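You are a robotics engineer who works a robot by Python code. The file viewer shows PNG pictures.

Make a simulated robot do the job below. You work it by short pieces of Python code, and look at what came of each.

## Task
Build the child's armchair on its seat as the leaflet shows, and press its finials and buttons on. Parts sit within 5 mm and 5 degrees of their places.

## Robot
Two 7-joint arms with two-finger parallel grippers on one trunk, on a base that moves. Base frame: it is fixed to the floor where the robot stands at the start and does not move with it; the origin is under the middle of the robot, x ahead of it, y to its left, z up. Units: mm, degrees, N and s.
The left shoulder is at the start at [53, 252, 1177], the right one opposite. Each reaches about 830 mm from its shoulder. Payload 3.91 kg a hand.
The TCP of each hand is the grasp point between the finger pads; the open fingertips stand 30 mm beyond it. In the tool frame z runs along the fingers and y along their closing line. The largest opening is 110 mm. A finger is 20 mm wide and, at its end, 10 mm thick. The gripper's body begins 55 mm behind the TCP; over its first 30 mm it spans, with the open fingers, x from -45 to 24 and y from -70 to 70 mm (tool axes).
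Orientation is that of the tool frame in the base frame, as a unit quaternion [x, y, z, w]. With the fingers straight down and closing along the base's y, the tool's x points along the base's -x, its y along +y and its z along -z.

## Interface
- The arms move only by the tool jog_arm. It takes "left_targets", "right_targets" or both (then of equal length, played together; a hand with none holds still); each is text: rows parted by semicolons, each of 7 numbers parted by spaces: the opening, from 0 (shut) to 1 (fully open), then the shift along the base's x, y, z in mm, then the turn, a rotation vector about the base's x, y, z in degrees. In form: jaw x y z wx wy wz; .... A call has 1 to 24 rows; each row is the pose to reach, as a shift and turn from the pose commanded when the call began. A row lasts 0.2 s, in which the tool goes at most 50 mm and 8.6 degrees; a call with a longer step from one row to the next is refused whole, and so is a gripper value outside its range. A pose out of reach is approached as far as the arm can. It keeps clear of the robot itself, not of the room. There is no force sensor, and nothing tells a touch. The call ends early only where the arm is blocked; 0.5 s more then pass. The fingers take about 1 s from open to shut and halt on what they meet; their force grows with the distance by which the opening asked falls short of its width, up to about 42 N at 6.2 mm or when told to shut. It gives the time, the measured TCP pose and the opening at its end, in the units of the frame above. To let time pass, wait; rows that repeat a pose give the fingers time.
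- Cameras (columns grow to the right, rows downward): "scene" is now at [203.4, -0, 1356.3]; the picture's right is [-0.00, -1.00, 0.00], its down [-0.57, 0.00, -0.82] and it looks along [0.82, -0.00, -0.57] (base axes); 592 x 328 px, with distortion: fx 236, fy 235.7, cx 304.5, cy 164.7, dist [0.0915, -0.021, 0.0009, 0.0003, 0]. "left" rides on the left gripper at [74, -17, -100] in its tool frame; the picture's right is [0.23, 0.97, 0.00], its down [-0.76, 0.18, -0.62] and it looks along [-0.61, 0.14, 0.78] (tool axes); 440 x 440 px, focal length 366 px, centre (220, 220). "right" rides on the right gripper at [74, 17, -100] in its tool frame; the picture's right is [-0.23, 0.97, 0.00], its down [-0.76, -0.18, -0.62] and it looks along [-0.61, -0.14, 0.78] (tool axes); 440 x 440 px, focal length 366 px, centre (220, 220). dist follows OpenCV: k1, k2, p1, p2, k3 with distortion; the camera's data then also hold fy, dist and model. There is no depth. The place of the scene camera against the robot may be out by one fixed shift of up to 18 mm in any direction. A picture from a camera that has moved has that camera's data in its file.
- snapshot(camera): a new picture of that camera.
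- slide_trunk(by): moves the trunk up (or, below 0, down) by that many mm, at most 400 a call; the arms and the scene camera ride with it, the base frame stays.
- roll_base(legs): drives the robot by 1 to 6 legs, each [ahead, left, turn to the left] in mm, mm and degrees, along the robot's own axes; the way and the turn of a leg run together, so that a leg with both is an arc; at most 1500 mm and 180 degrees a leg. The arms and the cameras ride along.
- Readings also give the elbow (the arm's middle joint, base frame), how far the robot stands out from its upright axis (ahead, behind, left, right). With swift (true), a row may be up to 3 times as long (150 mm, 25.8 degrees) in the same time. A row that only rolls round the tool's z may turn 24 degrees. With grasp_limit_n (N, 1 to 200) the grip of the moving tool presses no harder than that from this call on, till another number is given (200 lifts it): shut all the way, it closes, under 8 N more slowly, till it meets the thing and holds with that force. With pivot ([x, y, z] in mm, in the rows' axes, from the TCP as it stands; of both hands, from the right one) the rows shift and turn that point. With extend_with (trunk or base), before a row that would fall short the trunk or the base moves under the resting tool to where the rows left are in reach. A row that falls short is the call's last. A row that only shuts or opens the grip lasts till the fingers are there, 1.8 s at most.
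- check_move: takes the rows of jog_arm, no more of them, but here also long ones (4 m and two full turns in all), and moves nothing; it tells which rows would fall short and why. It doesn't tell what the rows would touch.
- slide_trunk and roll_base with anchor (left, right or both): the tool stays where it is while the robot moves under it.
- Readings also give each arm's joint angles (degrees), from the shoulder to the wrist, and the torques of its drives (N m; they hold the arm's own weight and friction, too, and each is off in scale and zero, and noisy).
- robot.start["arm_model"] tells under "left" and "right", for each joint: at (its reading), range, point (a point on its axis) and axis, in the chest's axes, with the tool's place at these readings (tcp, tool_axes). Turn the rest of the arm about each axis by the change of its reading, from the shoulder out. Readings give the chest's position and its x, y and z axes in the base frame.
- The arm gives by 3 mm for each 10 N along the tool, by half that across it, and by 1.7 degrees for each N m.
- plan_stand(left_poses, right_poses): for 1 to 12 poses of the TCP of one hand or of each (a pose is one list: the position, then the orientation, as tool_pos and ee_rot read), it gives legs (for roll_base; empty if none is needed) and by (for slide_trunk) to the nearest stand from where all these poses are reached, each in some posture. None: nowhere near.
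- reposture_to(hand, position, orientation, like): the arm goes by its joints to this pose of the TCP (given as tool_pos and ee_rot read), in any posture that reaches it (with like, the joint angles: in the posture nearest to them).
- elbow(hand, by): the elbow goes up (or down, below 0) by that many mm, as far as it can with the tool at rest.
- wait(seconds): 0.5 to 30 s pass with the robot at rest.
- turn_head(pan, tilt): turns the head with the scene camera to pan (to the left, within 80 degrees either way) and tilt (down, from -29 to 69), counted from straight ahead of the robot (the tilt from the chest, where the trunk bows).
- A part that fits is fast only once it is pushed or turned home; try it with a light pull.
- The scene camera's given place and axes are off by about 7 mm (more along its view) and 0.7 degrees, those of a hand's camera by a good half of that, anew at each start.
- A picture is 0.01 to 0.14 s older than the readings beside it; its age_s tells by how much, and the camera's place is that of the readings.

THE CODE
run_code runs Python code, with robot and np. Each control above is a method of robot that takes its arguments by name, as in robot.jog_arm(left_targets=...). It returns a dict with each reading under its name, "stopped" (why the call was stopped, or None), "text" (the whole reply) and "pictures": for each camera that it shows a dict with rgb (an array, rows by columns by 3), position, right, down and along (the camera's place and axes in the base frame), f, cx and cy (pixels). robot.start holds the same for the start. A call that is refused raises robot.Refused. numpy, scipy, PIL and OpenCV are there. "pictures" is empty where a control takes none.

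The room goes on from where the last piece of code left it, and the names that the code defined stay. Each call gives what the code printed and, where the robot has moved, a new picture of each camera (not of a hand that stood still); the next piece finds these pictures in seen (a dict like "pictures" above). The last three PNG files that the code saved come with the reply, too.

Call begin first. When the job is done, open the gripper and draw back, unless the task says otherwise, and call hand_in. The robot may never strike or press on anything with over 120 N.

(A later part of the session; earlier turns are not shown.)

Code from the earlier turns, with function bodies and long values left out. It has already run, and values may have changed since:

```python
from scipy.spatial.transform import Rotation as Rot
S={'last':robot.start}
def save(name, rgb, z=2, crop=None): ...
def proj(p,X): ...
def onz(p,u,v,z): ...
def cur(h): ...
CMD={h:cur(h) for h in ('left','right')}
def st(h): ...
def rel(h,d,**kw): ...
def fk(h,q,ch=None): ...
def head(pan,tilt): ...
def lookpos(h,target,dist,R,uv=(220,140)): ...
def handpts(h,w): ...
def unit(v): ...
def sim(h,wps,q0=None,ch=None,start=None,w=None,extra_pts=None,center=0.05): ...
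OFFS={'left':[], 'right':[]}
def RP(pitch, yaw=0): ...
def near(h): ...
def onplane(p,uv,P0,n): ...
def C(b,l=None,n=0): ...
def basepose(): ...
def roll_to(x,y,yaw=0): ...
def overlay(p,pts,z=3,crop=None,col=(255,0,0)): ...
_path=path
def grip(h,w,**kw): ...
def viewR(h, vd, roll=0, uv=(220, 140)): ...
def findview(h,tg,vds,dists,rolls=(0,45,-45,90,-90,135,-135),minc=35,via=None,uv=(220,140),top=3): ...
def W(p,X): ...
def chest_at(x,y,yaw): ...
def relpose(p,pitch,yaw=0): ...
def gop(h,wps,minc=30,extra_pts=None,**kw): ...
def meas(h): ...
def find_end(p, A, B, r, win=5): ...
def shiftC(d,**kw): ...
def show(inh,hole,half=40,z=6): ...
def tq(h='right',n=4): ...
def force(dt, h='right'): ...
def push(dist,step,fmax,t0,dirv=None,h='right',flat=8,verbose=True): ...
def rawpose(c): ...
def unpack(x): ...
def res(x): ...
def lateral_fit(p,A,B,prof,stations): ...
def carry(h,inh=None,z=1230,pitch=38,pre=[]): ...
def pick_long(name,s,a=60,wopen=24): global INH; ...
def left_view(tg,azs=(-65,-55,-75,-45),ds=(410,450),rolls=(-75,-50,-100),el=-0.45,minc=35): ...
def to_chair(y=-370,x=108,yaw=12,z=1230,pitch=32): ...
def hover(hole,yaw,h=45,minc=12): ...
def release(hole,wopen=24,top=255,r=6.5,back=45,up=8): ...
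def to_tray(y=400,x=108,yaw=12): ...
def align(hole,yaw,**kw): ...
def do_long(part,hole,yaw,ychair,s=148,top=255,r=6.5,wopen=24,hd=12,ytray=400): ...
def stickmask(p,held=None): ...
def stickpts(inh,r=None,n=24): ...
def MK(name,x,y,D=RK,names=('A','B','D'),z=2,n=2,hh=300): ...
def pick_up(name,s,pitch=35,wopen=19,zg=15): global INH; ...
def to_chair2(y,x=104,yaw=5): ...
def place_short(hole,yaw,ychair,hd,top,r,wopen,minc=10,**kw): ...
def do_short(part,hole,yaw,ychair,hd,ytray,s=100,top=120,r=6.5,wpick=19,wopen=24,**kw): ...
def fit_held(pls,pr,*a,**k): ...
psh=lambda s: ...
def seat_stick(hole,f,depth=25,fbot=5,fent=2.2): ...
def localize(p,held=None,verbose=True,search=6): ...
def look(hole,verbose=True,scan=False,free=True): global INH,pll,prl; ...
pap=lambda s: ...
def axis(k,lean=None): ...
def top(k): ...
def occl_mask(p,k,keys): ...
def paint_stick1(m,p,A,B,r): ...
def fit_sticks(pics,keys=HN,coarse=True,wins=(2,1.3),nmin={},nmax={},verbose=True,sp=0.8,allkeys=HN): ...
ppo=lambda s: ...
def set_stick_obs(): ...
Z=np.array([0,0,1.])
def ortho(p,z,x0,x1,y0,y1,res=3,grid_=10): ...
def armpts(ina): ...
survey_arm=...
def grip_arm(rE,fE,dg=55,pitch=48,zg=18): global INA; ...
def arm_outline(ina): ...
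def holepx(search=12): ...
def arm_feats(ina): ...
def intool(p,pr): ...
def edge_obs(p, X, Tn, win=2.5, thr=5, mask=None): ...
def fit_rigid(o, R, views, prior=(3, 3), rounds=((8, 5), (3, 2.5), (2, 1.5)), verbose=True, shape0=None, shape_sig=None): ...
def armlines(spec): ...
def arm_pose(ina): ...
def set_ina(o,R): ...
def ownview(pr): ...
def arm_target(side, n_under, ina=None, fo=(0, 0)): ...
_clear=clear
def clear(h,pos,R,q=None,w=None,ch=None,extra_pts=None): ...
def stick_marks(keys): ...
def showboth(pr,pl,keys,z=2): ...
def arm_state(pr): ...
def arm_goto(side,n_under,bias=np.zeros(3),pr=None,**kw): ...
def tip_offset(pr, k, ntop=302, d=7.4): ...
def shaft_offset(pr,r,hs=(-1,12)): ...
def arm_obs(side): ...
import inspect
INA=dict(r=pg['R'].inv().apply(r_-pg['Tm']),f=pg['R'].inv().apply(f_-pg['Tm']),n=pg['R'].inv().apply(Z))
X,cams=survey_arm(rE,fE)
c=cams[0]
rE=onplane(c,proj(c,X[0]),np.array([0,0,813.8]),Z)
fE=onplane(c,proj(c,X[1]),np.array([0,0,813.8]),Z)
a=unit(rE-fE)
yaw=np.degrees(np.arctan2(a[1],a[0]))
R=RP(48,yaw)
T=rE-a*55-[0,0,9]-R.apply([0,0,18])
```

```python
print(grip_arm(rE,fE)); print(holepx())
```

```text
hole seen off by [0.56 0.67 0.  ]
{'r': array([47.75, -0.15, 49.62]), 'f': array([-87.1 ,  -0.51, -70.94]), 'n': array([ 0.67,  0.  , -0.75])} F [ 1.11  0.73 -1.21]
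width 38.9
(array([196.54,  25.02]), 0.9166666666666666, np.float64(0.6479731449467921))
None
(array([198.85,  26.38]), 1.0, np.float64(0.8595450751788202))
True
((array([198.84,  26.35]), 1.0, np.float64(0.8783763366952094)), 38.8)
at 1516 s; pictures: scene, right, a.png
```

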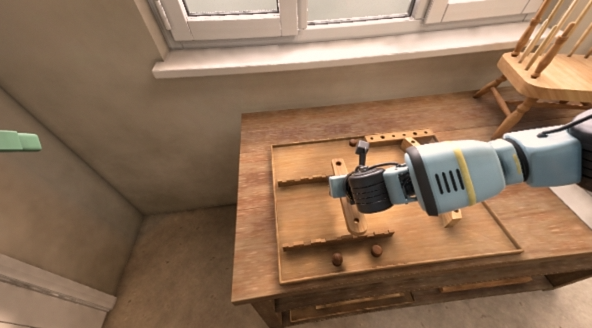

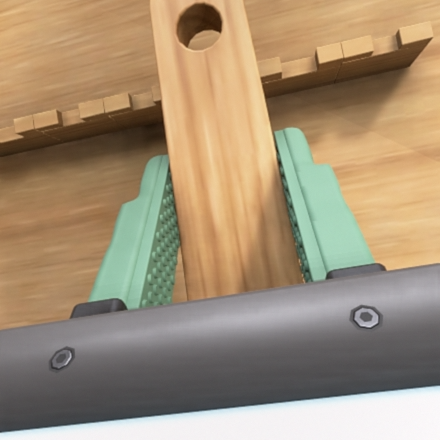

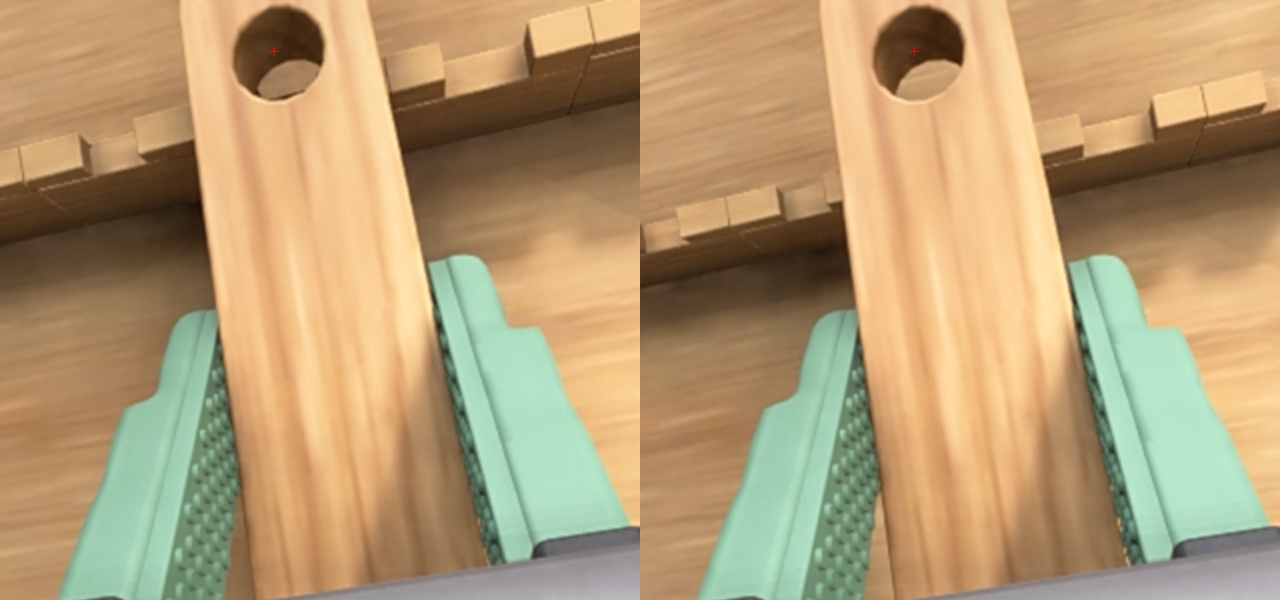

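```python
rel('right',[0,0,90],step=20,quiet=True)
print(gop('right',[(np.array([660,200,1150.]),RP(42,0))],extra_pts=armpts(INA),minc=20,step=30)); print(holepx())
pr=meas('right'); tg=W(pr,(INA['r']+INA['f'])/2-INA['n']*18); print(tg)
out=findview('left',tg,[[0.1,-0.7,0.7]],[290],rolls=(-120,-100,-140))
R=viewR('left',[0.1,-1,0],-120); T=lookpos('left',tg,300,R); print(T,sim('left',[(T,R)]))
```

```text
True
((array([198.8 ,  25.75]), 0.9444444444444444, np.float64(1.0448611847840634)), 38.9)
[ 640.87  201.27 1124.49]
[ 604.  329. 1018.] (array([ 0.1, -0.7,  0.7]), 290, -120) {'err': 0.0, 'margin': 8, 'q': array([  33.,   -5.,  -25.,   88.,  113.,  -38., -145.]), 'near': {'table': 102, 'tray': 117, 'fin1': 183, 'lwall': 188}}
[ 611.  333. 1022.] (array([ 0.1, -0.7,  0.7]), 290, -140) {'err': 0.0, 'margin': 8, 'q': array([  40.,    1.,  -29.,   86.,  115.,  -42., -123.]), 'near': {'tray': 116, 'table': 120, 'lwall': 189, 'fin1': 201}}
[ 601.  323. 1013.] (array([ 0.1, -0.7,  0.7]), 290, -100) {'err': 0.0, 'margin': 7, 'q': array([ 51.,  13., -62.,  86.,  35.,  29., -62.]), 'near': {'tray': 105, 'table': 108, 'fin1': 156, 'lwall': 187}}
[ 605.2   376.52 1141.26] {'err': 0.0, 'margin': 9, 'q': array([ 85.,  32., -63., 111.,  69., -38., -55.]), 'near': {'lwall': 191, 'tray': 310, 'table': 316, 'fin1': 319}}
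at 1521 s; pictures: scene, right
```

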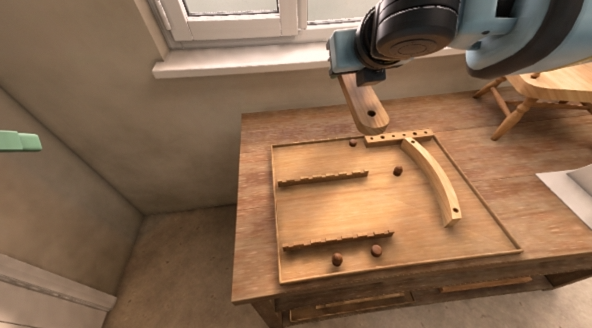

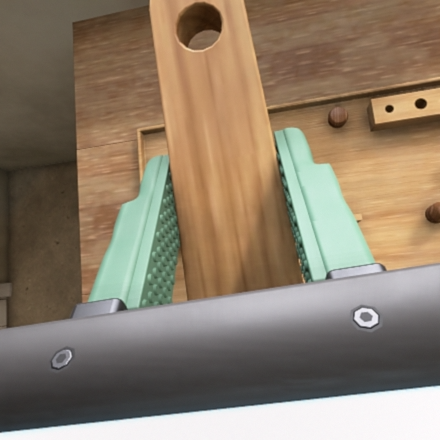

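```python
ok=gop('left',[(T+[-30,80,0],R),(T,R)],minc=30); pl1=meas('left'); pr1=meas('right')
Ru=viewR('left',[0.1,-0.7,0.7],-120); Tu=lookpos('left',tg,290,Ru)
ok=ok and gop('left',[(Tu,Ru)],minc=30); pl2=meas('left'); pr2=meas('right'); print(ok)
F=arm_feats(INA)
save('a',np.hstack([overlay(pl1,[W(pr1,x) for x in F],2),overlay(pl2,[W(pr2,x) for x in F],2)]),1)
```

```text
True
at 1528 s; pictures: scene, left, a.png
```

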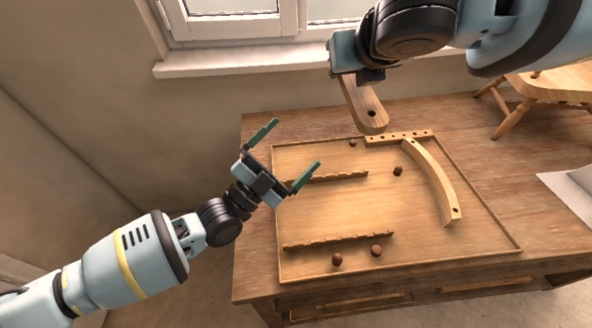

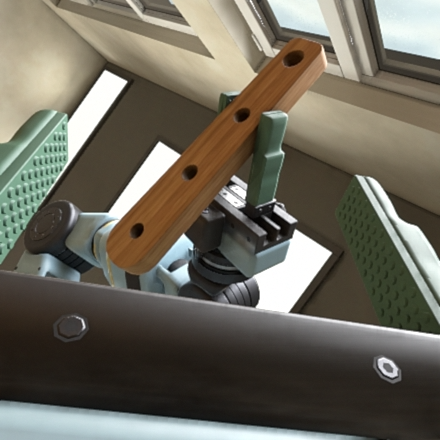

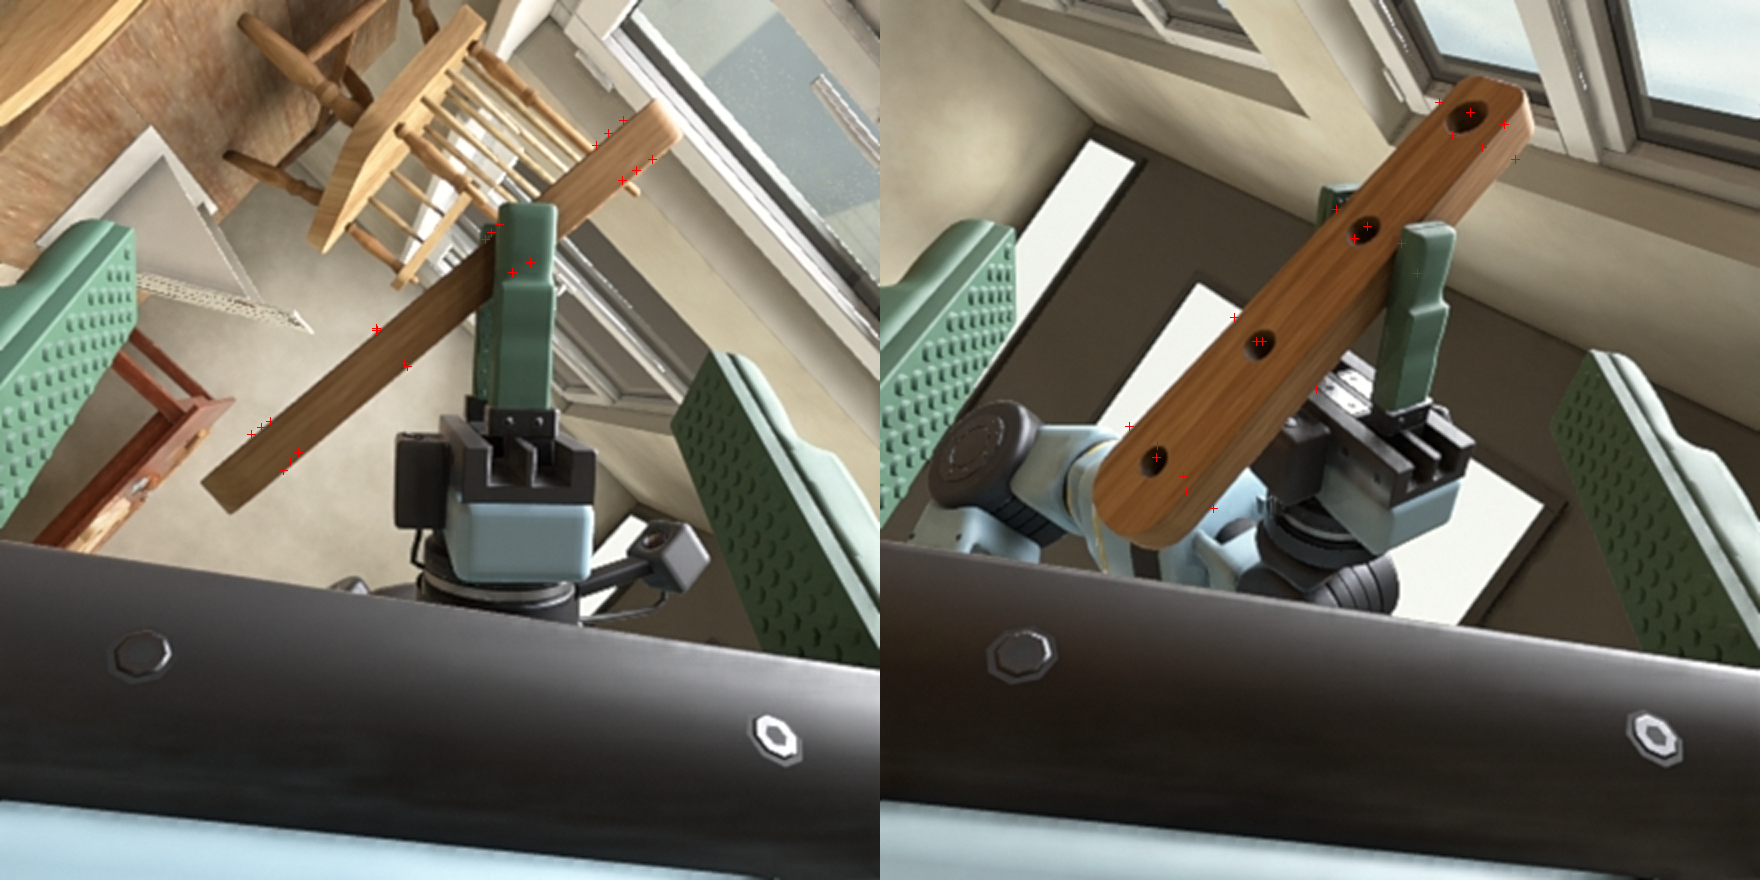

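```python
def lv(pl,pr):
    q=intool(pl,pr); return q
ts=np.r_[np.arange(0,36,4.),np.arange(80,180,4.)]
vU=dict(p=lv(pl2,pr2),circles=[([0,0,-18],Z,17.0),([-60.2,0,-18],Z,13.5),([-120.4,0,-18],Z,13.5),([-180.6,0,-18],Z,12.7)],lines=armlines([(-1,1,np.r_[np.arange(0,36,4.),np.arange(80,125,4.)]),(1,0,np.r_[np.arange(0,36,4.),np.arange(90,130,4.)])]),sp=0.8,minfrac=0.5)
vS=dict(p=lv(pl1,pr1),lines=armlines([(1,0,ts),(1,1,ts)]),sp=0.8)
o,Rr,off,sh=fit_rigid(*arm_pose(INA),[ownview(pr2),vU,vS],shape0=[17.5,23.1,18],shape_sig=np.array([0.3,0.3,0.2]))
INA0=INA; INA=set_ina(o,Rr); print(INA)
F=arm_feats(INA)
save('a',np.hstack([overlay(pr2,[W(pr2,x) for x in F],2),overlay(pl2,[W(pr2,x) for x in F],2)]),1)
```

```text
obs [(1, 35), (4, 40), (0, 68)] mad 0.3 move [-0.16  0.81 -1.29] [ 0.4  -0.02  0.21] sd [0.1  0.06 0.49 0.37 0.04 0.34] off [[-0.0, 0.0, 0.0], [0.4, -0.1, 0.3], [0.4, -0.5, -0.4]] shape [17.35 22.69 17.54]
{'r': array([47.58,  0.66, 48.33]), 'f': array([-87.01,   0.65, -72.09]), 'n': array([ 0.67,  0.01, -0.75])}
at 1528 s; pictures: a.png
```

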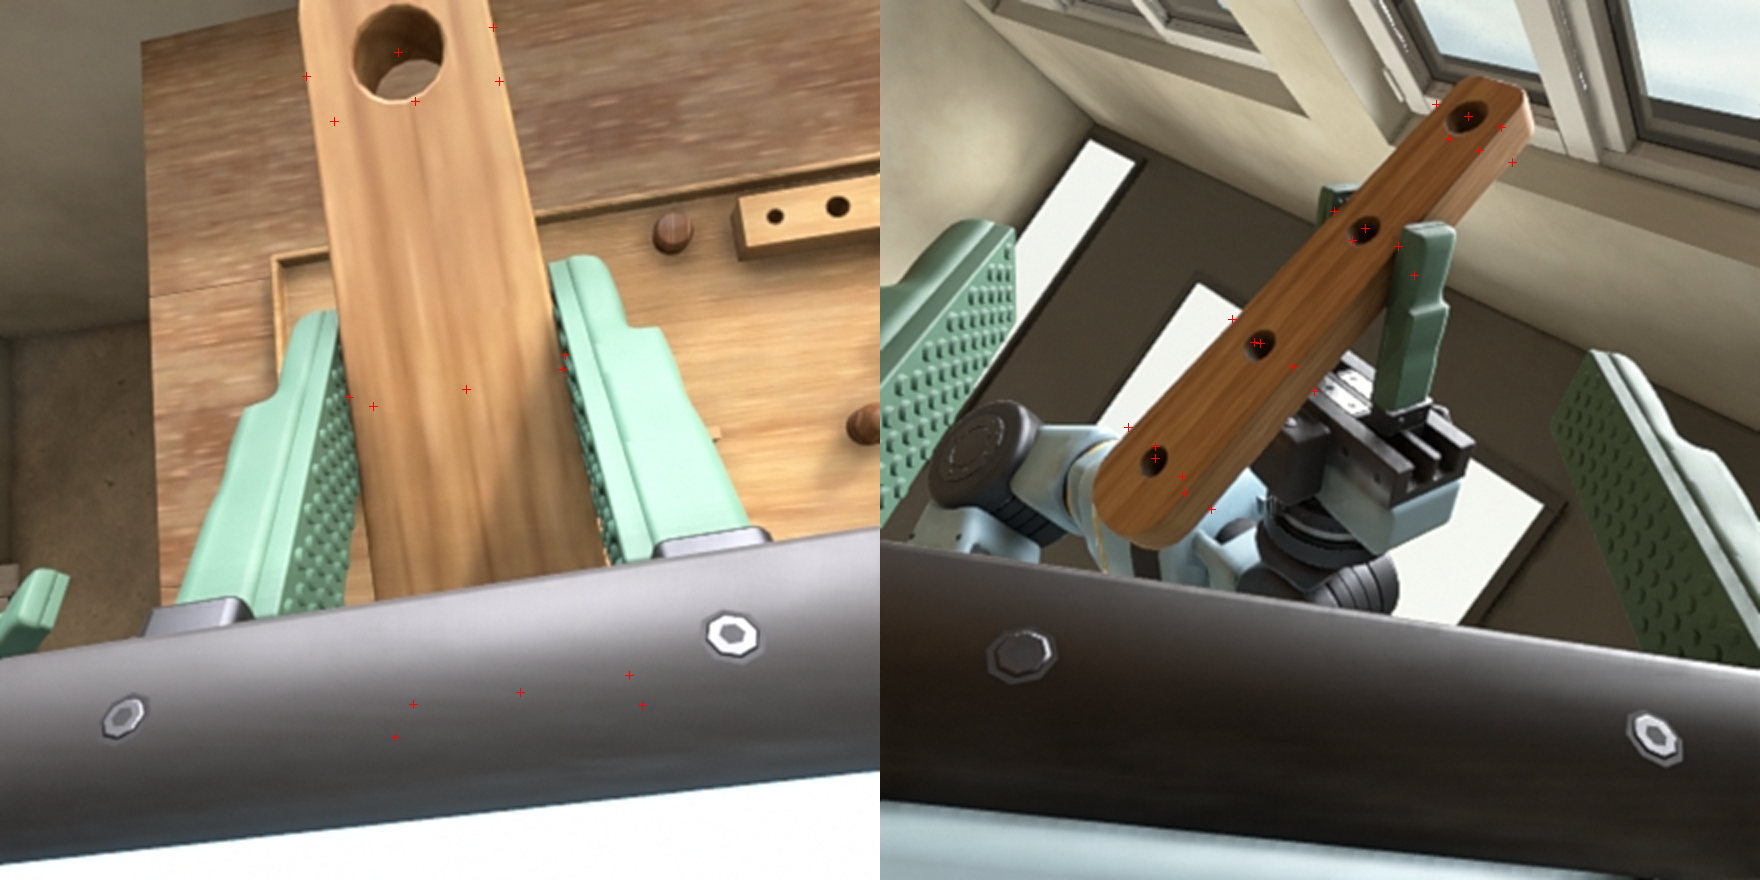

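```python
print(gop('left',[(T,R),(T+[-30,80,0],R),relpose([450,290,1170],45)],minc=30))
print(gop('right',[relpose([510,-250,1240],48)],extra_pts=armpts(INA),minc=20,step=30)); st('right'); print(holepx()); print(S['last']['right_elbow'])
q0=np.array(S['last']['right_joint angles'])
T1,R1=arm_target('L',317); T0,R0_=arm_target('L',110); print(T1,T0)
for (x,y,yw) in [(105,-230,25),(105,-230,35),(105,-280,25),(105,-280,35),(105,-330,25),(105,-330,15),(105,-380,20),(105,-380,30)]:
    ch=chest_at(x,y,yw); Rz=Rot.from_euler('z',yw,degrees=True); start=(np.array([x,y,0])+Rz.apply([510,-250,1240]),RP(48,yw))
    o=sim('right',[(T1+[-90,25,25],R1),(T1,R1),(T0+[0,0,40],R0_)],q0=q0,ch=ch,start=start,w=39); o2=sim('right',[(T1+[-90,25,25],R1),(T1,R1)],q0=q0,ch=ch,start=start,w=39)
    print((x,y,yw),o,o2['q'])
```

```text
True
True
right pos [ 624.6  159.7 1239.6] cmd [ 624.26  157.91 1240.  ] angerr [ 0.15 -0.09  0.03] w 38.9 q [135.5, 55.4, -89.8, 117.4, 76.7, -83.0, -117.2]
(None, 38.9)
[363.7, -115.3, 1302.6]
[ 940.76 -498.87 1283.13] [ 917.99 -489.32 1077.6 ]
(105, -230, 25) {'err': 0.0, 'margin': 10, 'q': array([ 121.,   56.,  -87.,   66.,   58.,  -85., -120.]), 'near': {'L2': 30, 'BL': 42, 'AL': 55, 'S1': 57}} [ 138.   34.  -88.   22.   60.  -87. -146.]
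(105, -230, 35) {'err': 0.0, 'margin': 2, 'q': array([ 120.,   74.,  -83.,   77.,   56.,  -89., -119.]), 'near': {'L2': 30, 'BL': 42, 'AL': 55, 'S1': 57}} [ 141.   57.  -84.   47.   53.  -97. -140.]
(105, -280, 25) {'err': 0.0, 'margin': 10, 'q': array([ 122.,   51.,  -89.,   65.,   59.,  -86., -115.]), 'near': {'L2': 30, 'BL': 42, 'AL': 55, 'S1': 57}} [ 138.   28.  -90.   19.   62.  -88. -143.]
(105, -280, 35) {'err': 0.0, 'margin': 2, 'q': array([ 122.,   69.,  -86.,   77.,   57.,  -90., -114.]), 'near': {'L2': 30, 'BL': 42, 'AL': 55, 'S1': 57}} [ 141.   53.  -88.   48.   56.  -98. -134.]
(105, -330, 25) {'err': 3.9, 'margin': 11, 'q': array([ 122.,   44.,  -90.,   62.,   59.,  -87., -112.]), 'near': {'L2': 30, 'BL': 42, 'AL': 55, 'S1': 57}} [ 137.   21.  -91.   14.   63.  -87. -141.]
(105, -330, 15) {'err': 916.1, 'margin': 0, 'q': array([ 170.,  -23.,  -40.,    2.,  112., -115., -172.]), 'near': {'L2': 30, 'BL': 42, 'AL': 55, 'S1': 57}} [ 135.    5.  -91.    2.   66.  -84. -145.]
(105, -380, 20) {'err': 34.4, 'margin': 9, 'q': array([ 121.,   27.,  -89.,   47.,   59.,  -85., -114.]), 'near': {'L2': 30, 'BL': 42, 'AL': 55, 'S1': 57}} [ 135.   14.  -92.   19.   65.  -89. -133.]
(105, -380, 30) {'err': 0.0, 'margin': 8, 'q': array([ 123.,   47.,  -92.,   66.,   59.,  -90., -107.]), 'near': {'L2': 30, 'BL': 42, 'AL': 55, 'S1': 57}} [ 138.   29.  -93.   26.   63.  -92. -132.]
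at 1534 s; pictures: scene, right, left
```

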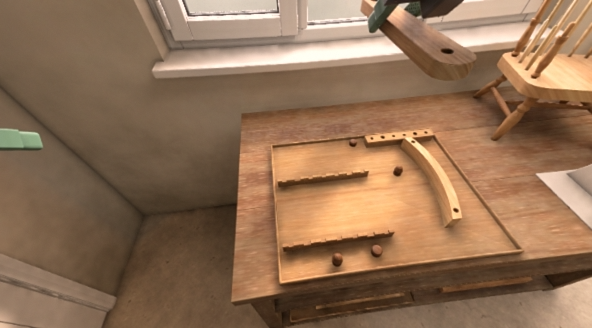

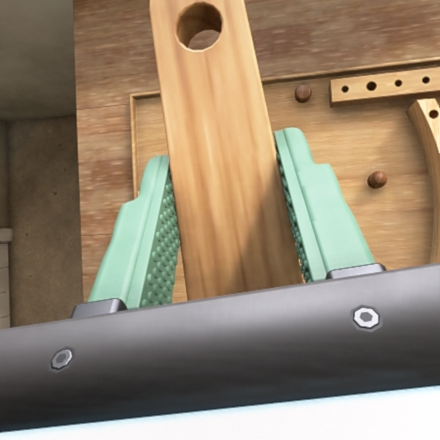

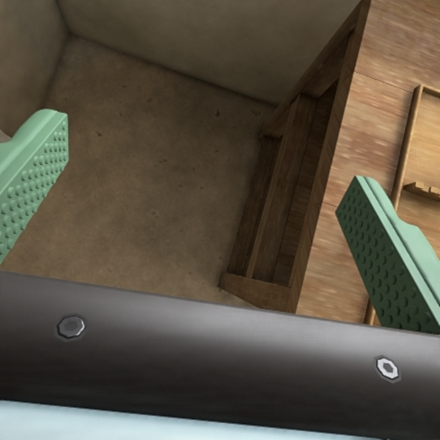

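```python
roll_to(104,-270,28); head(-45,25); print(basepose()); st('right')
T1,R1=arm_target('L',317); print(sim('right',[(T1+[-90,25,25],R1),(T1,R1)],extra_pts=armpts(INA)))
```

```text
base [98.6, -264.6, 27.3] None []
[  98.6  -264.6    27.49]
right pos [ 670.8 -252.2 1239.8] cmd [ 670.5 -252.5 1240. ] angerr [-0.1  -0.03 -0.04] w 38.9 q [135.5, 55.4, -89.8, 117.3, 76.7, -83.0, -117.2]
{'err': 0.0, 'margin': 12, 'q': array([ 132.,   38.,  -90.,   31.,   61.,  -88., -139.]), 'near': {'BL': 12, 'S1': 66, 'wall': 67, 'S2': 89}}
at 1543 s; pictures: scene, right, left
```

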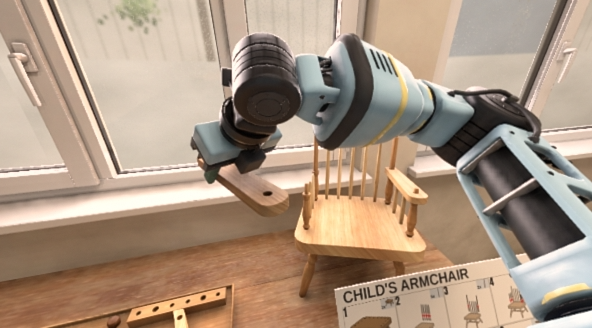

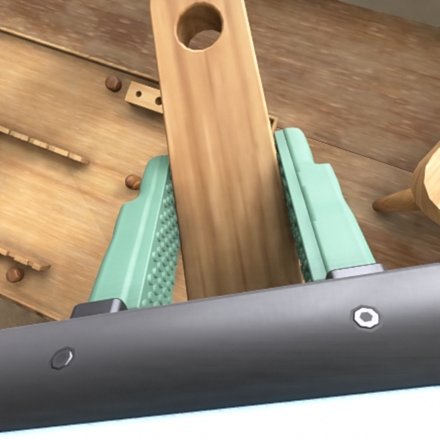

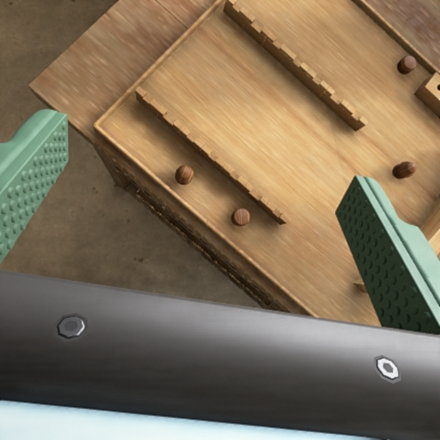

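```python
tg=C(-70,132,170)
ok=left_view(tg,azs=(-55,-45,-65,-35),ds=(400,450,500),rolls=(-75,-50,-100),el=-0.3)
pl=meas('left'); 
keys=['BL','L2','L1','AL']
save('b',overlay(pl,stick_marks(keys),3),1)
print(gop('right',[(T1+[-90,25,25],R1),(T1,R1)],extra_pts=armpts(INA),minc=8,step=25))
pr=meas('right'); pl2=meas('left'); print(arm_state(pr)); save('a',showboth(pr,pl2,keys),1)
```

```text
left view -55 400 -75 5 {'AL': 166, 'ALv': 170, 'seat': 189, 'leaf': 214}
!! stopped in row 15 (right hand): the arm was blocked; the commanded pose is now the measured one ['left hand out of reach, approached as far as the arm can: row 15 (row 15: the arm would meet the other arm; short by 27.0 mm and 0.0 degrees)', 'stopped in row 15 (right hand): the arm was blocked; the commanded pose is now the measured one']
True
(array([ 21.39, 115.16, 307.77]), array([-158.75,  128.02,  306.97]), array([-0.19,  0.98]))
at 1552 s; pictures: scene, right, left, b.png, a.png
```

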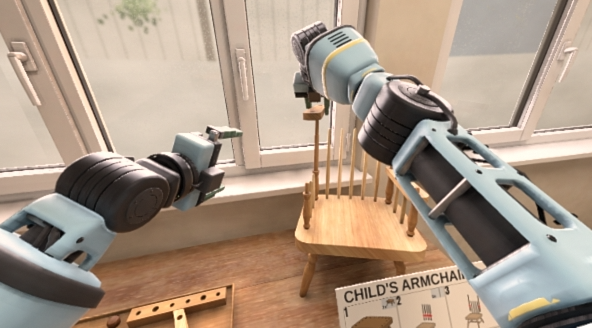

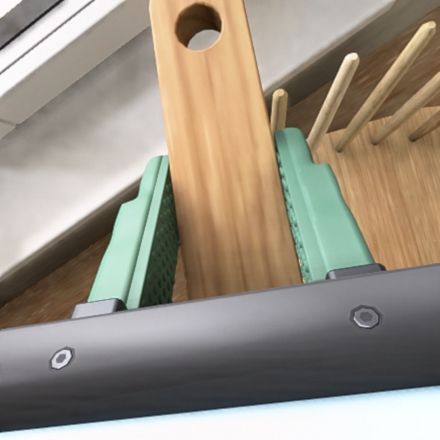

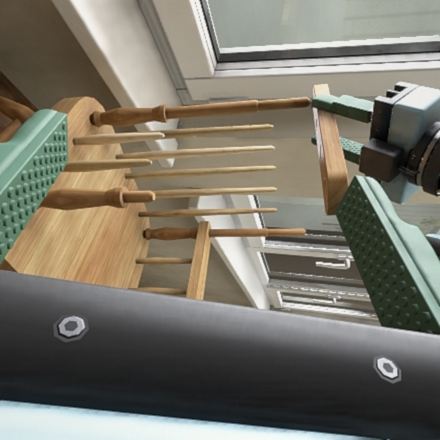

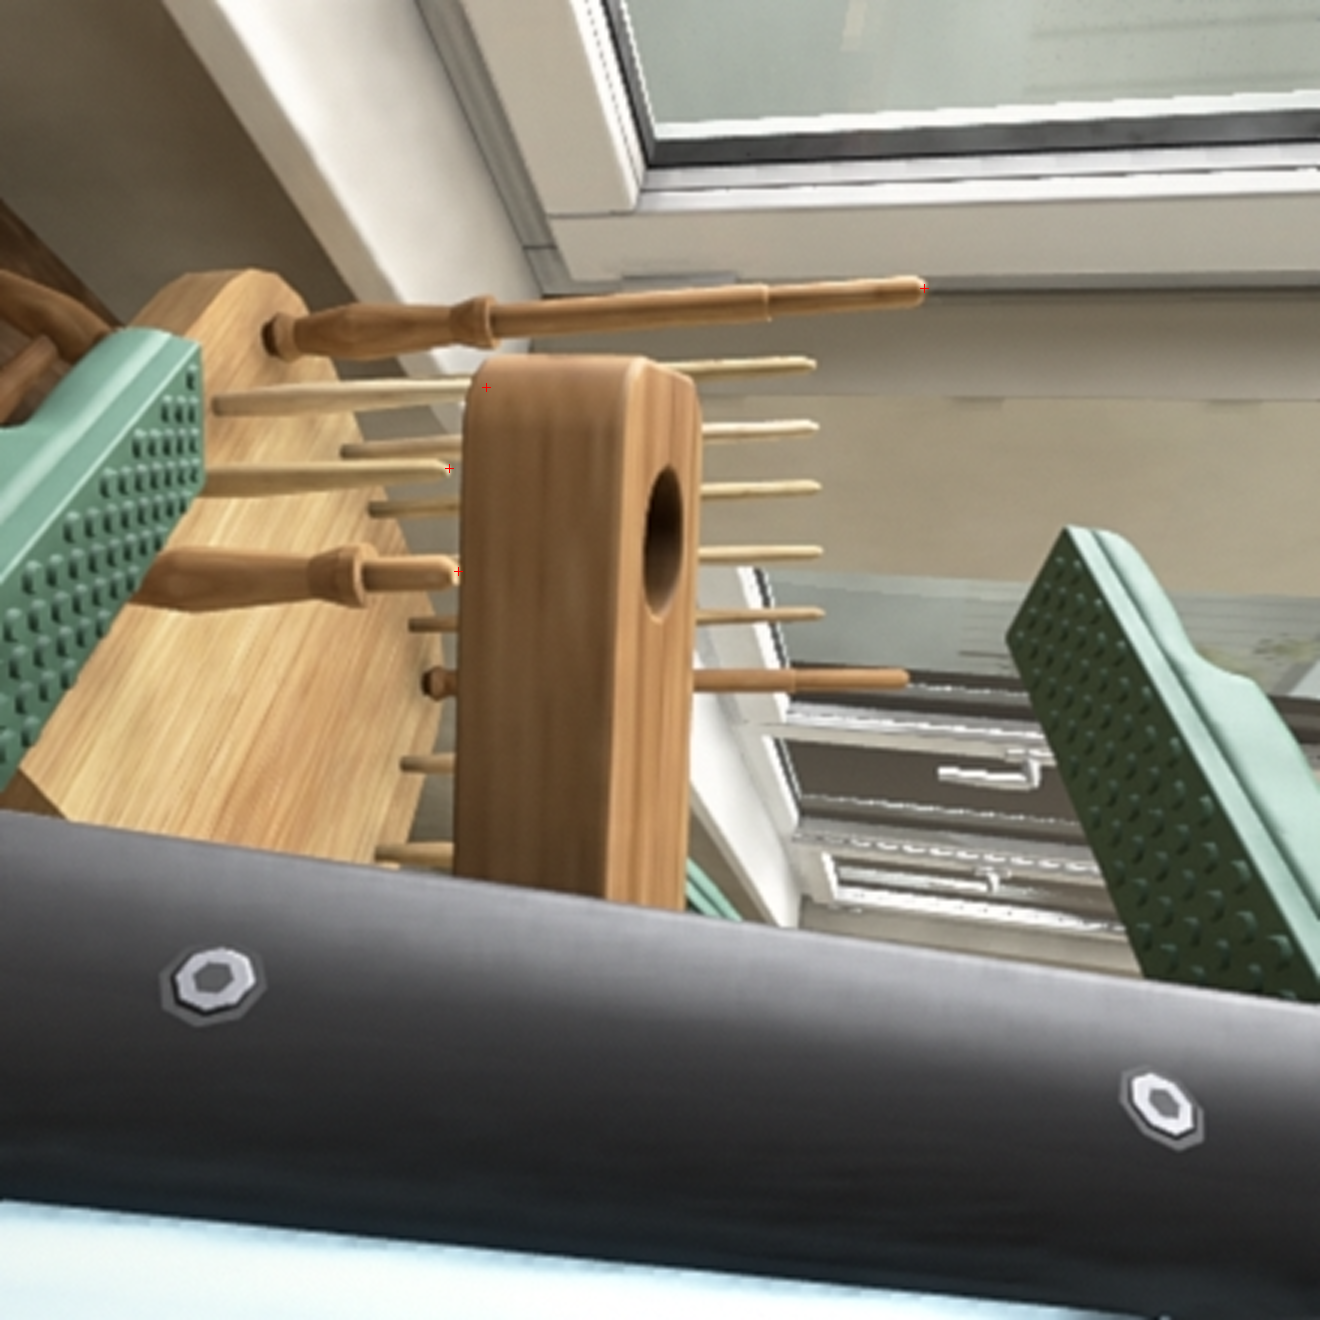

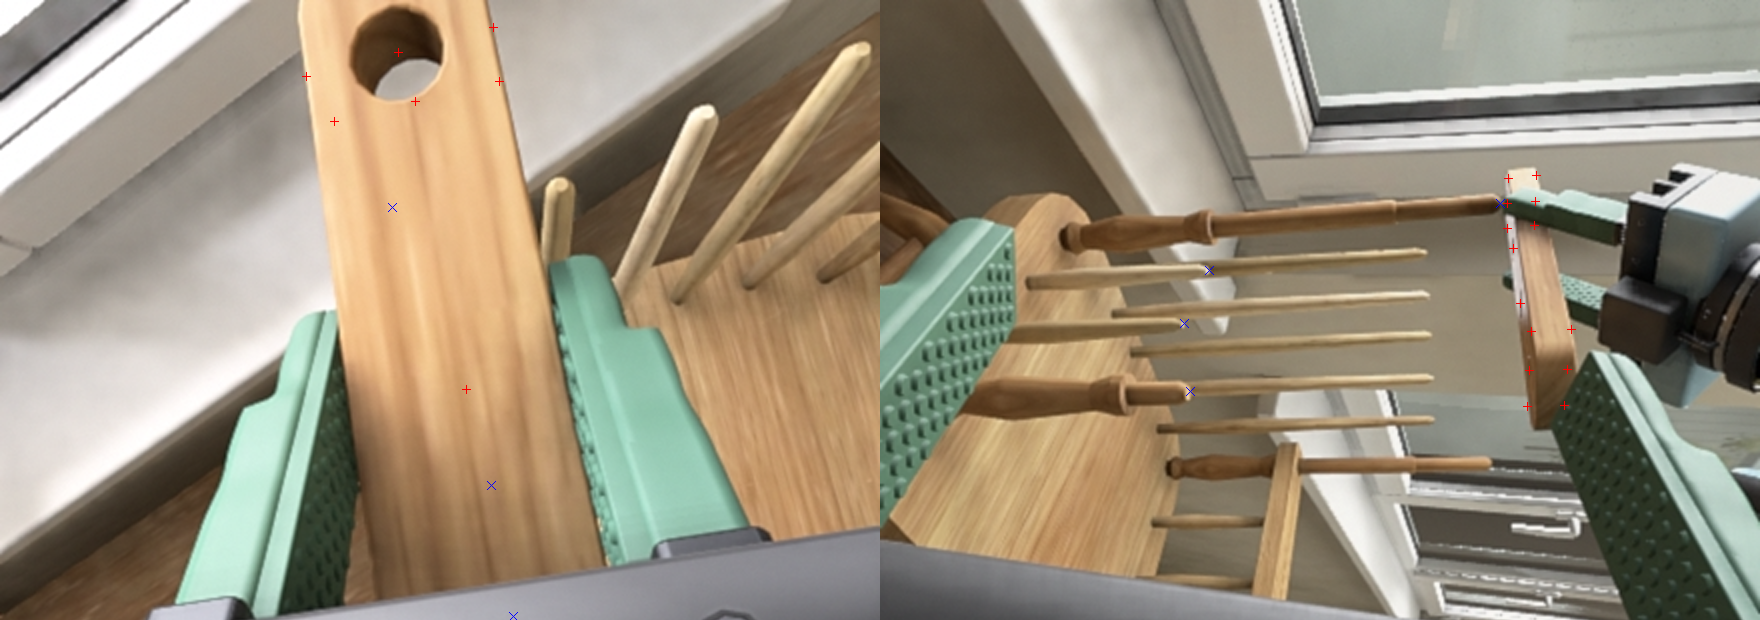

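```python
d=cur('right')[0]-CMD['right'][0]; dR=(cur('right')[1]*CMD['right'][1].inv()).as_rotvec(degrees=True); print('right offset',d,dR)
print('left', cur('left')[0]-CMD['left'][0])
CMD['right']=cur('right'); OFFS['right']=[]
shiftC([0,0,12])
# geometry at the stop
Tc,Rc_=np.array([670.5,-252.5,1240.]),RP(48,27.49)
for nm,(Tr,Rr_) in dict(nominal=(Tc,Rc_),shifted=(Tc+d,Rot.from_rotvec(dR,degrees=True)*Rc_)).items():
    f=lambda x: pl['R'].inv().apply(Tr+Rr_.apply(x)-pl['Tm'])
    print(nm,'in left tool frame: rear hole',f(INA['r']),'front hole',f(INA['f']),'rTCP',f([0,0,0]),'finger tip +y',f([0,25,30]),'body',f([0,70,-55]),f([-45,70,-55]),f([24,70,-55]))
```

```text
right offset [ 10.74 -16.03 -10.83] [-0.97  0.26  0.57]
left [ 0.8  0.7 -0.2]
nominal in left tool frame: rear hole [17.3   6.28 -8.68] front hole [-137.59   35.9   -96.69] rTCP [-39.15  21.1  -43.24] finger tip +y [-39.18   6.13  -7.17] body [-86.51  89.72 -12.03] [-124.6    67.61  -21.24] [-66.19 101.51  -7.12]
shifted in left tool frame: rear hole [ 7.84  1.83 10.68] front hole [-147.11   34.07  -76.32] rTCP [-48.57  17.6  -23.53] finger tip +y [-48.63   2.74  12.59] body [-94.42  87.17   7.8 ] [-132.99   65.75   -1.07] [-73.86  98.6   12.54]
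at 1553 s; pictures: scene, right
```

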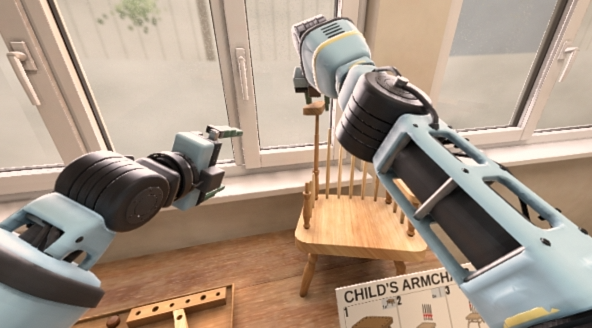

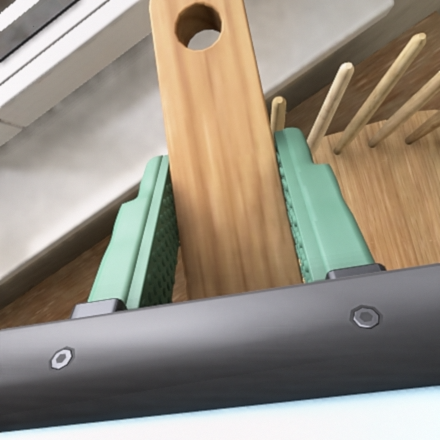

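```python
HELD={'left':None,'right':armpts(INA)}
def spheres(h,pos,R,q=None,w=None,ch=None,extra_pts=None):
    H=handpts(h,S['last'][h+'_width'] if w is None else w)
    if extra_pts is None: extra_pts=HELD[h]
    if extra_pts is not None: H=np.r_[H,extra_pts]
    X=np.array(pos)+R.apply(H[:,:3]); rad=H[:,3]
    if q is not None:
        pts=fk(h,q,ch)[2]; t=np.linspace(0,1,8)[:,None]
        X=np.r_[X,(pts[1]+(pts[3]-pts[1])*t)[3:],pts[3]+(pts[5]-pts[3])*t]; rad=np.r_[rad,[70]*5,[70,65,65,65,62,55,50,50]]
    return X,rad
def clear(h,pos,R,q=None,w=None,ch=None,extra_pts=None):
    w=S['last'][h+'_width'] if w is None else w
    o=_clear(h,pos,R,q,w,ch,extra_pts)
    if ch is None:
        g='left' if h=='right' else 'right'
        A,ra=spheres(h,pos,R,q,w,None,extra_pts); B,rb=spheres(g,*cur(g),S['last'][g+'_joint angles'])
        o['other']=round(float((np.linalg.norm(A[:,None]-B[None],axis=2)-ra[:,None]-rb[None]).min()))
    return o
_path0=_path
def _path(h,wps,**kw):
    ok=_path0(h,wps,**kw)
    if not ok:
        for g in ('left','right'): CMD[g]=cur(g); OFFS[g]=[]
        if STRICT: raise RuntimeError('move stopped')
    return ok
STRICT=True
print(near('right'),near('left'),clear('left',*cur('left'),q=S['last']['left_joint angles'])['other'])
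T1,R1=arm_target('L',320); pr=meas('right'); arm_goto('L',320,pr=pr)
pr=meas('right'); pl=meas('left'); print(arm_state(pr),holepx())
save('a',showboth(pr,pl,keys),1); save('b',overlay(pl,[W(pr,x) for x in arm_feats(INA)],6,(280,60,380,230)),1)
```

```text
{'BL': 32, 'S1': 79, 'S2': 97} {'other': 142, 'AL': 216, 'ALv': 221} 142
(array([  5.36, 125.14, 320.89]), array([-174.6 ,  140.37,  320.55]), array([-0.09,  0.16])) ((array([197.64,  26.19]), 0.9722222222222222, np.float64(0.6971946237330976)), 38.9)
at 1556 s; pictures: scene, right, a.png, b.png
```

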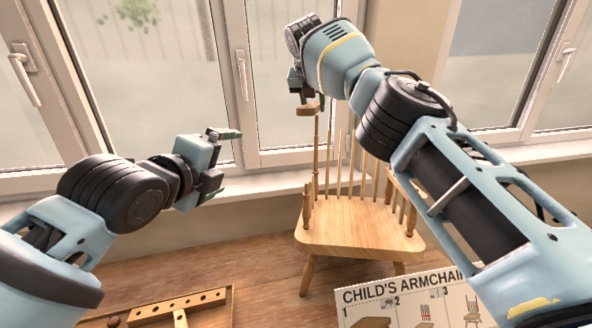

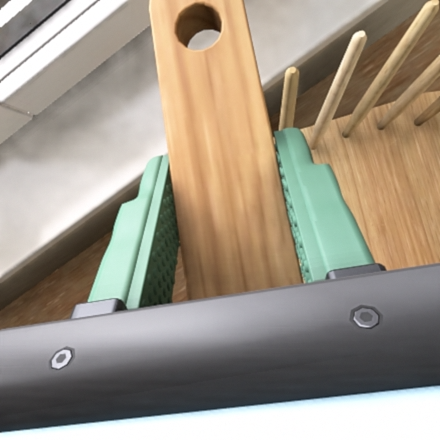

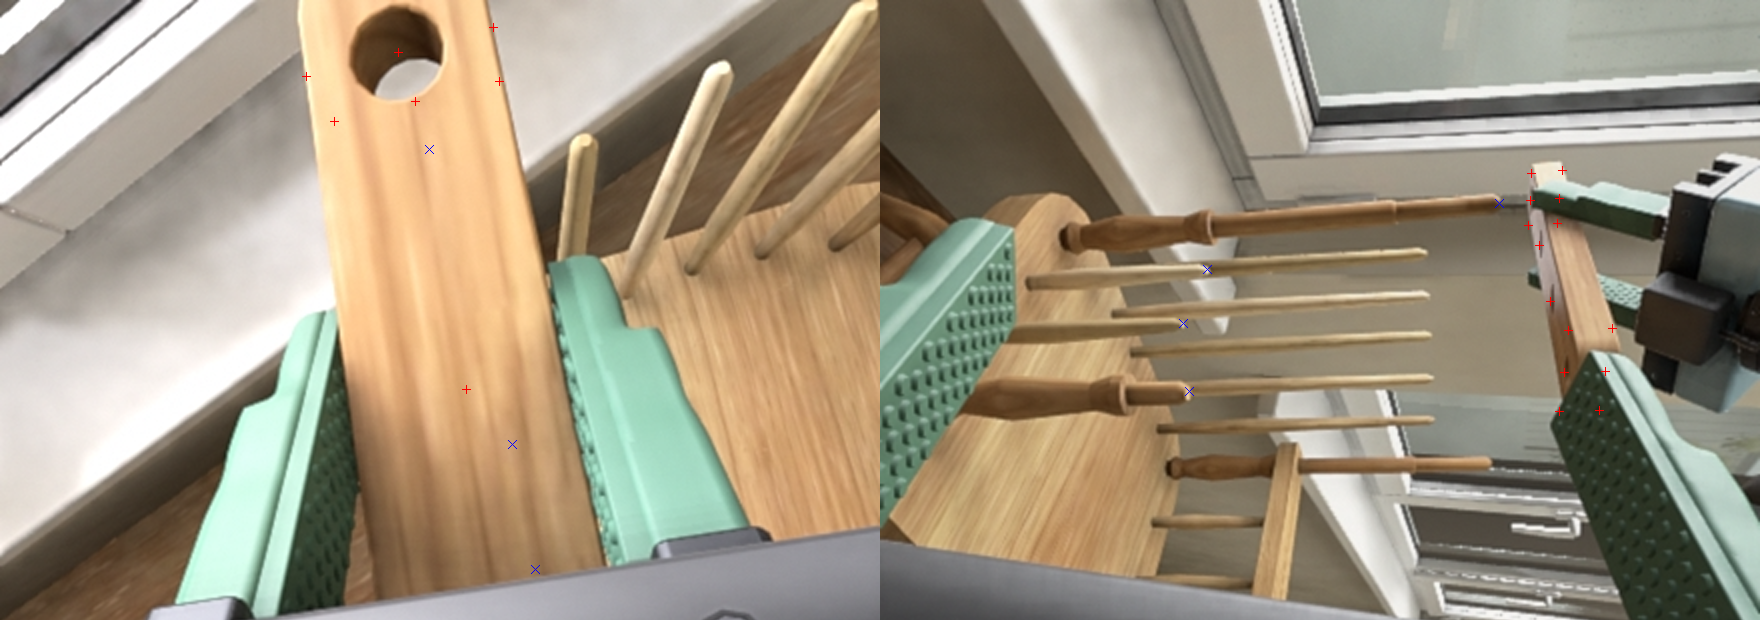

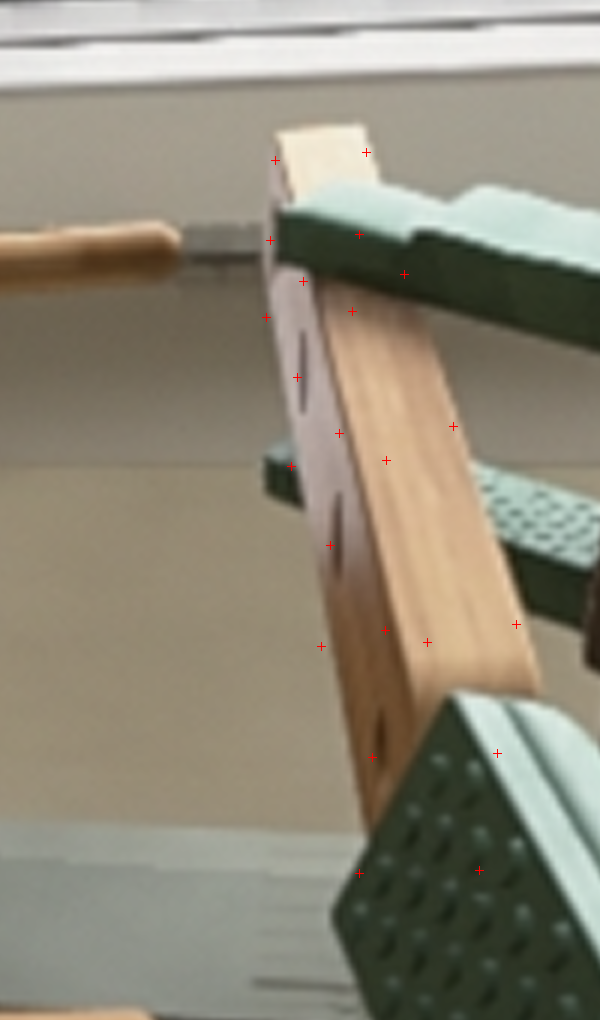

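```python
Tq=np.array([830,-400,1320.]); Rq=RP(42,-20)
print(sim('right',[(CMD['right'][0]+[-20,10,20],CMD['right'][1]),(Tq,Rq)],extra_pts=armpts(INA)))
print(gop('left',[(CMD['left'][0]+[-80,110,-30],CMD['left'][1])],minc=30))
print(gop('right',[(CMD['right'][0]+[-20,10,20],CMD['right'][1]),(Tq,Rq)],extra_pts=armpts(INA),minc=15,step=25))
pr=meas('right'); tg=W(pr,(INA['r']+INA['f'])/2-INA['n']*18); print(tg)
o1=findview('left',tg,[[0.3,-0.7,0.7],[0.5,-0.6,0.7],[0.1,-0.7,0.7]],[290,330],rolls=(-120,-100,-140,-80,-60))
o2=findview('left',tg,[[0.1,-1,0],[0.3,-1,0.0],[0.5,-1,0]],[300,340],rolls=(-120,-100,-140,-80,-60))
```

```text
{'err': 0.0, 'margin': 14, 'q': array([ 136.,   51.,  -89.,   83.,   57., -101., -112.]), 'near': {'BL': 34, 'other': 63, 'wall': 85, 'S1': 90}}
True
True
[ 809.25 -391.11 1294.45]
[ 725. -253. 1161.] (array([ 0.3, -0.7,  0.7]), 330, -100) {'err': 0.0, 'margin': 9, 'q': array([ 90., -14., -85.,  51.,  68.,  32., -60.]), 'near': {'other': 119, 'AL': 144, 'ALv': 147, 'seat': 156}}
[ 692. -268. 1172.] (array([ 0.5, -0.6,  0.7]), 330, -140) {'err': 0.0, 'margin': 9, 'q': array([ 72., -14., -57.,  72.,  59.,  -4., -52.]), 'near': {'other': 117, 'leaf': 166, 'AL': 166, 'ALv': 170}}
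[ 711. -291. 1199.] (array([ 0.5, -0.6,  0.7]), 290, -140) {'err': 0.0, 'margin': 4, 'q': array([ 78., -19., -57.,  65.,  59.,  -2., -49.]), 'near': {'other': 89, 'AL': 149, 'ALv': 160, 'leaf': 171}}
[ 691. -207. 1287.] (array([ 0.5, -1. ,  0. ]), 340, -60) {'err': 0.0, 'margin': 21, 'q': array([ 97.,  -2., -62.,  80.,  43., -20., -91.]), 'near': {'other': 84, 'AL': 272, 'ALv': 284, 'tray': 291}}
[ 690. -207. 1296.] (array([ 0.5, -1. ,  0. ]), 340, -80) {'err': 0.0, 'margin': 20, 'q': array([ 99.,  -3., -59.,  79.,  52., -32., -81.]), 'near': {'other': 77, 'AL': 272, 'ALv': 283, 'tray': 294}}
[ 691. -206. 1304.] (array([ 0.5, -1. ,  0. ]), 340, -100) {'err': 0.0, 'margin': 18, 'q': array([103.,  -5., -56.,  74.,  64., -42., -73.]), 'near': {'other': 75, 'AL': 276, 'ALv': 288, 'seat': 297}}
at 1559 s; pictures: scene, right, left
```

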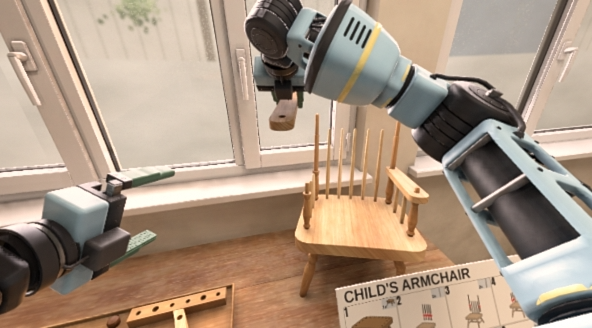

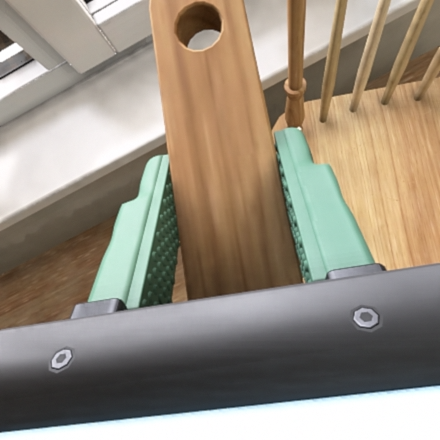

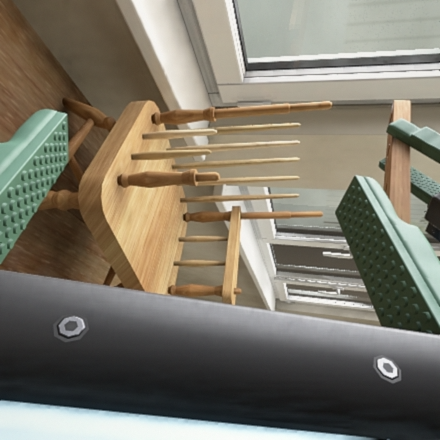

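```python
R=viewR('left',[0.3,-1,0],-110); T=lookpos('left',tg,340,R)
print(gop('left',[(T,R)],minc=50)); pl1=meas('left'); pr1=meas('right')
R=viewR('left',[0.3,-0.7,0.7],-110); T=lookpos('left',tg,330,R)
print(gop('left',[(T,R)],minc=50)); pl2=meas('left'); pr2=meas('right')
vU['p']=lv(pl2,pr2); vS['p']=lv(pl1,pr1)
o,Rr,off,sh=fit_rigid(*arm_pose(INA),[ownview(pr2),vU,vS],shape0=[17.35,22.7,17.6],shape_sig=np.array([0.2,0.2,0.2]))
INA1=INA; INA=set_ina(o,Rr); print(INA)
F=arm_feats(INA)
save('a',np.hstack([overlay(pl1,[W(pr1,x) for x in F],2),overlay(pl2,[W(pr2,x) for x in F],2)]),1)
```

```text
True
REFUSED {'err': 49.2, 'margin': 0, 'q': array([  67.,  -23.,  -32.,   53.,  122.,  -28., -159.]), 'near': {'other': 83, 'AL': 149, 'ALv': 152, 'seat': 162}}
False
obs [(0, 35), (0, 40), (0, 68)] mad 0.58 move [-0.6   0.08  0.69] [3.95 0.32 3.94] sd [2.27 0.07 2.02 0.22 0.05 0.2 ] off [[-0.0, -0.0, 0.0], [0.3, 0.1, -0.3], [0.1, 0.0, -0.2]] shape [17.53 22.77 17.68]
{'r': array([46.98,  0.75, 49.02]), 'f': array([-88.25,  -0.26, -70.68]), 'n': array([ 0.66,  0.11, -0.74])}
at 1563 s; pictures: scene, left, a.png
```

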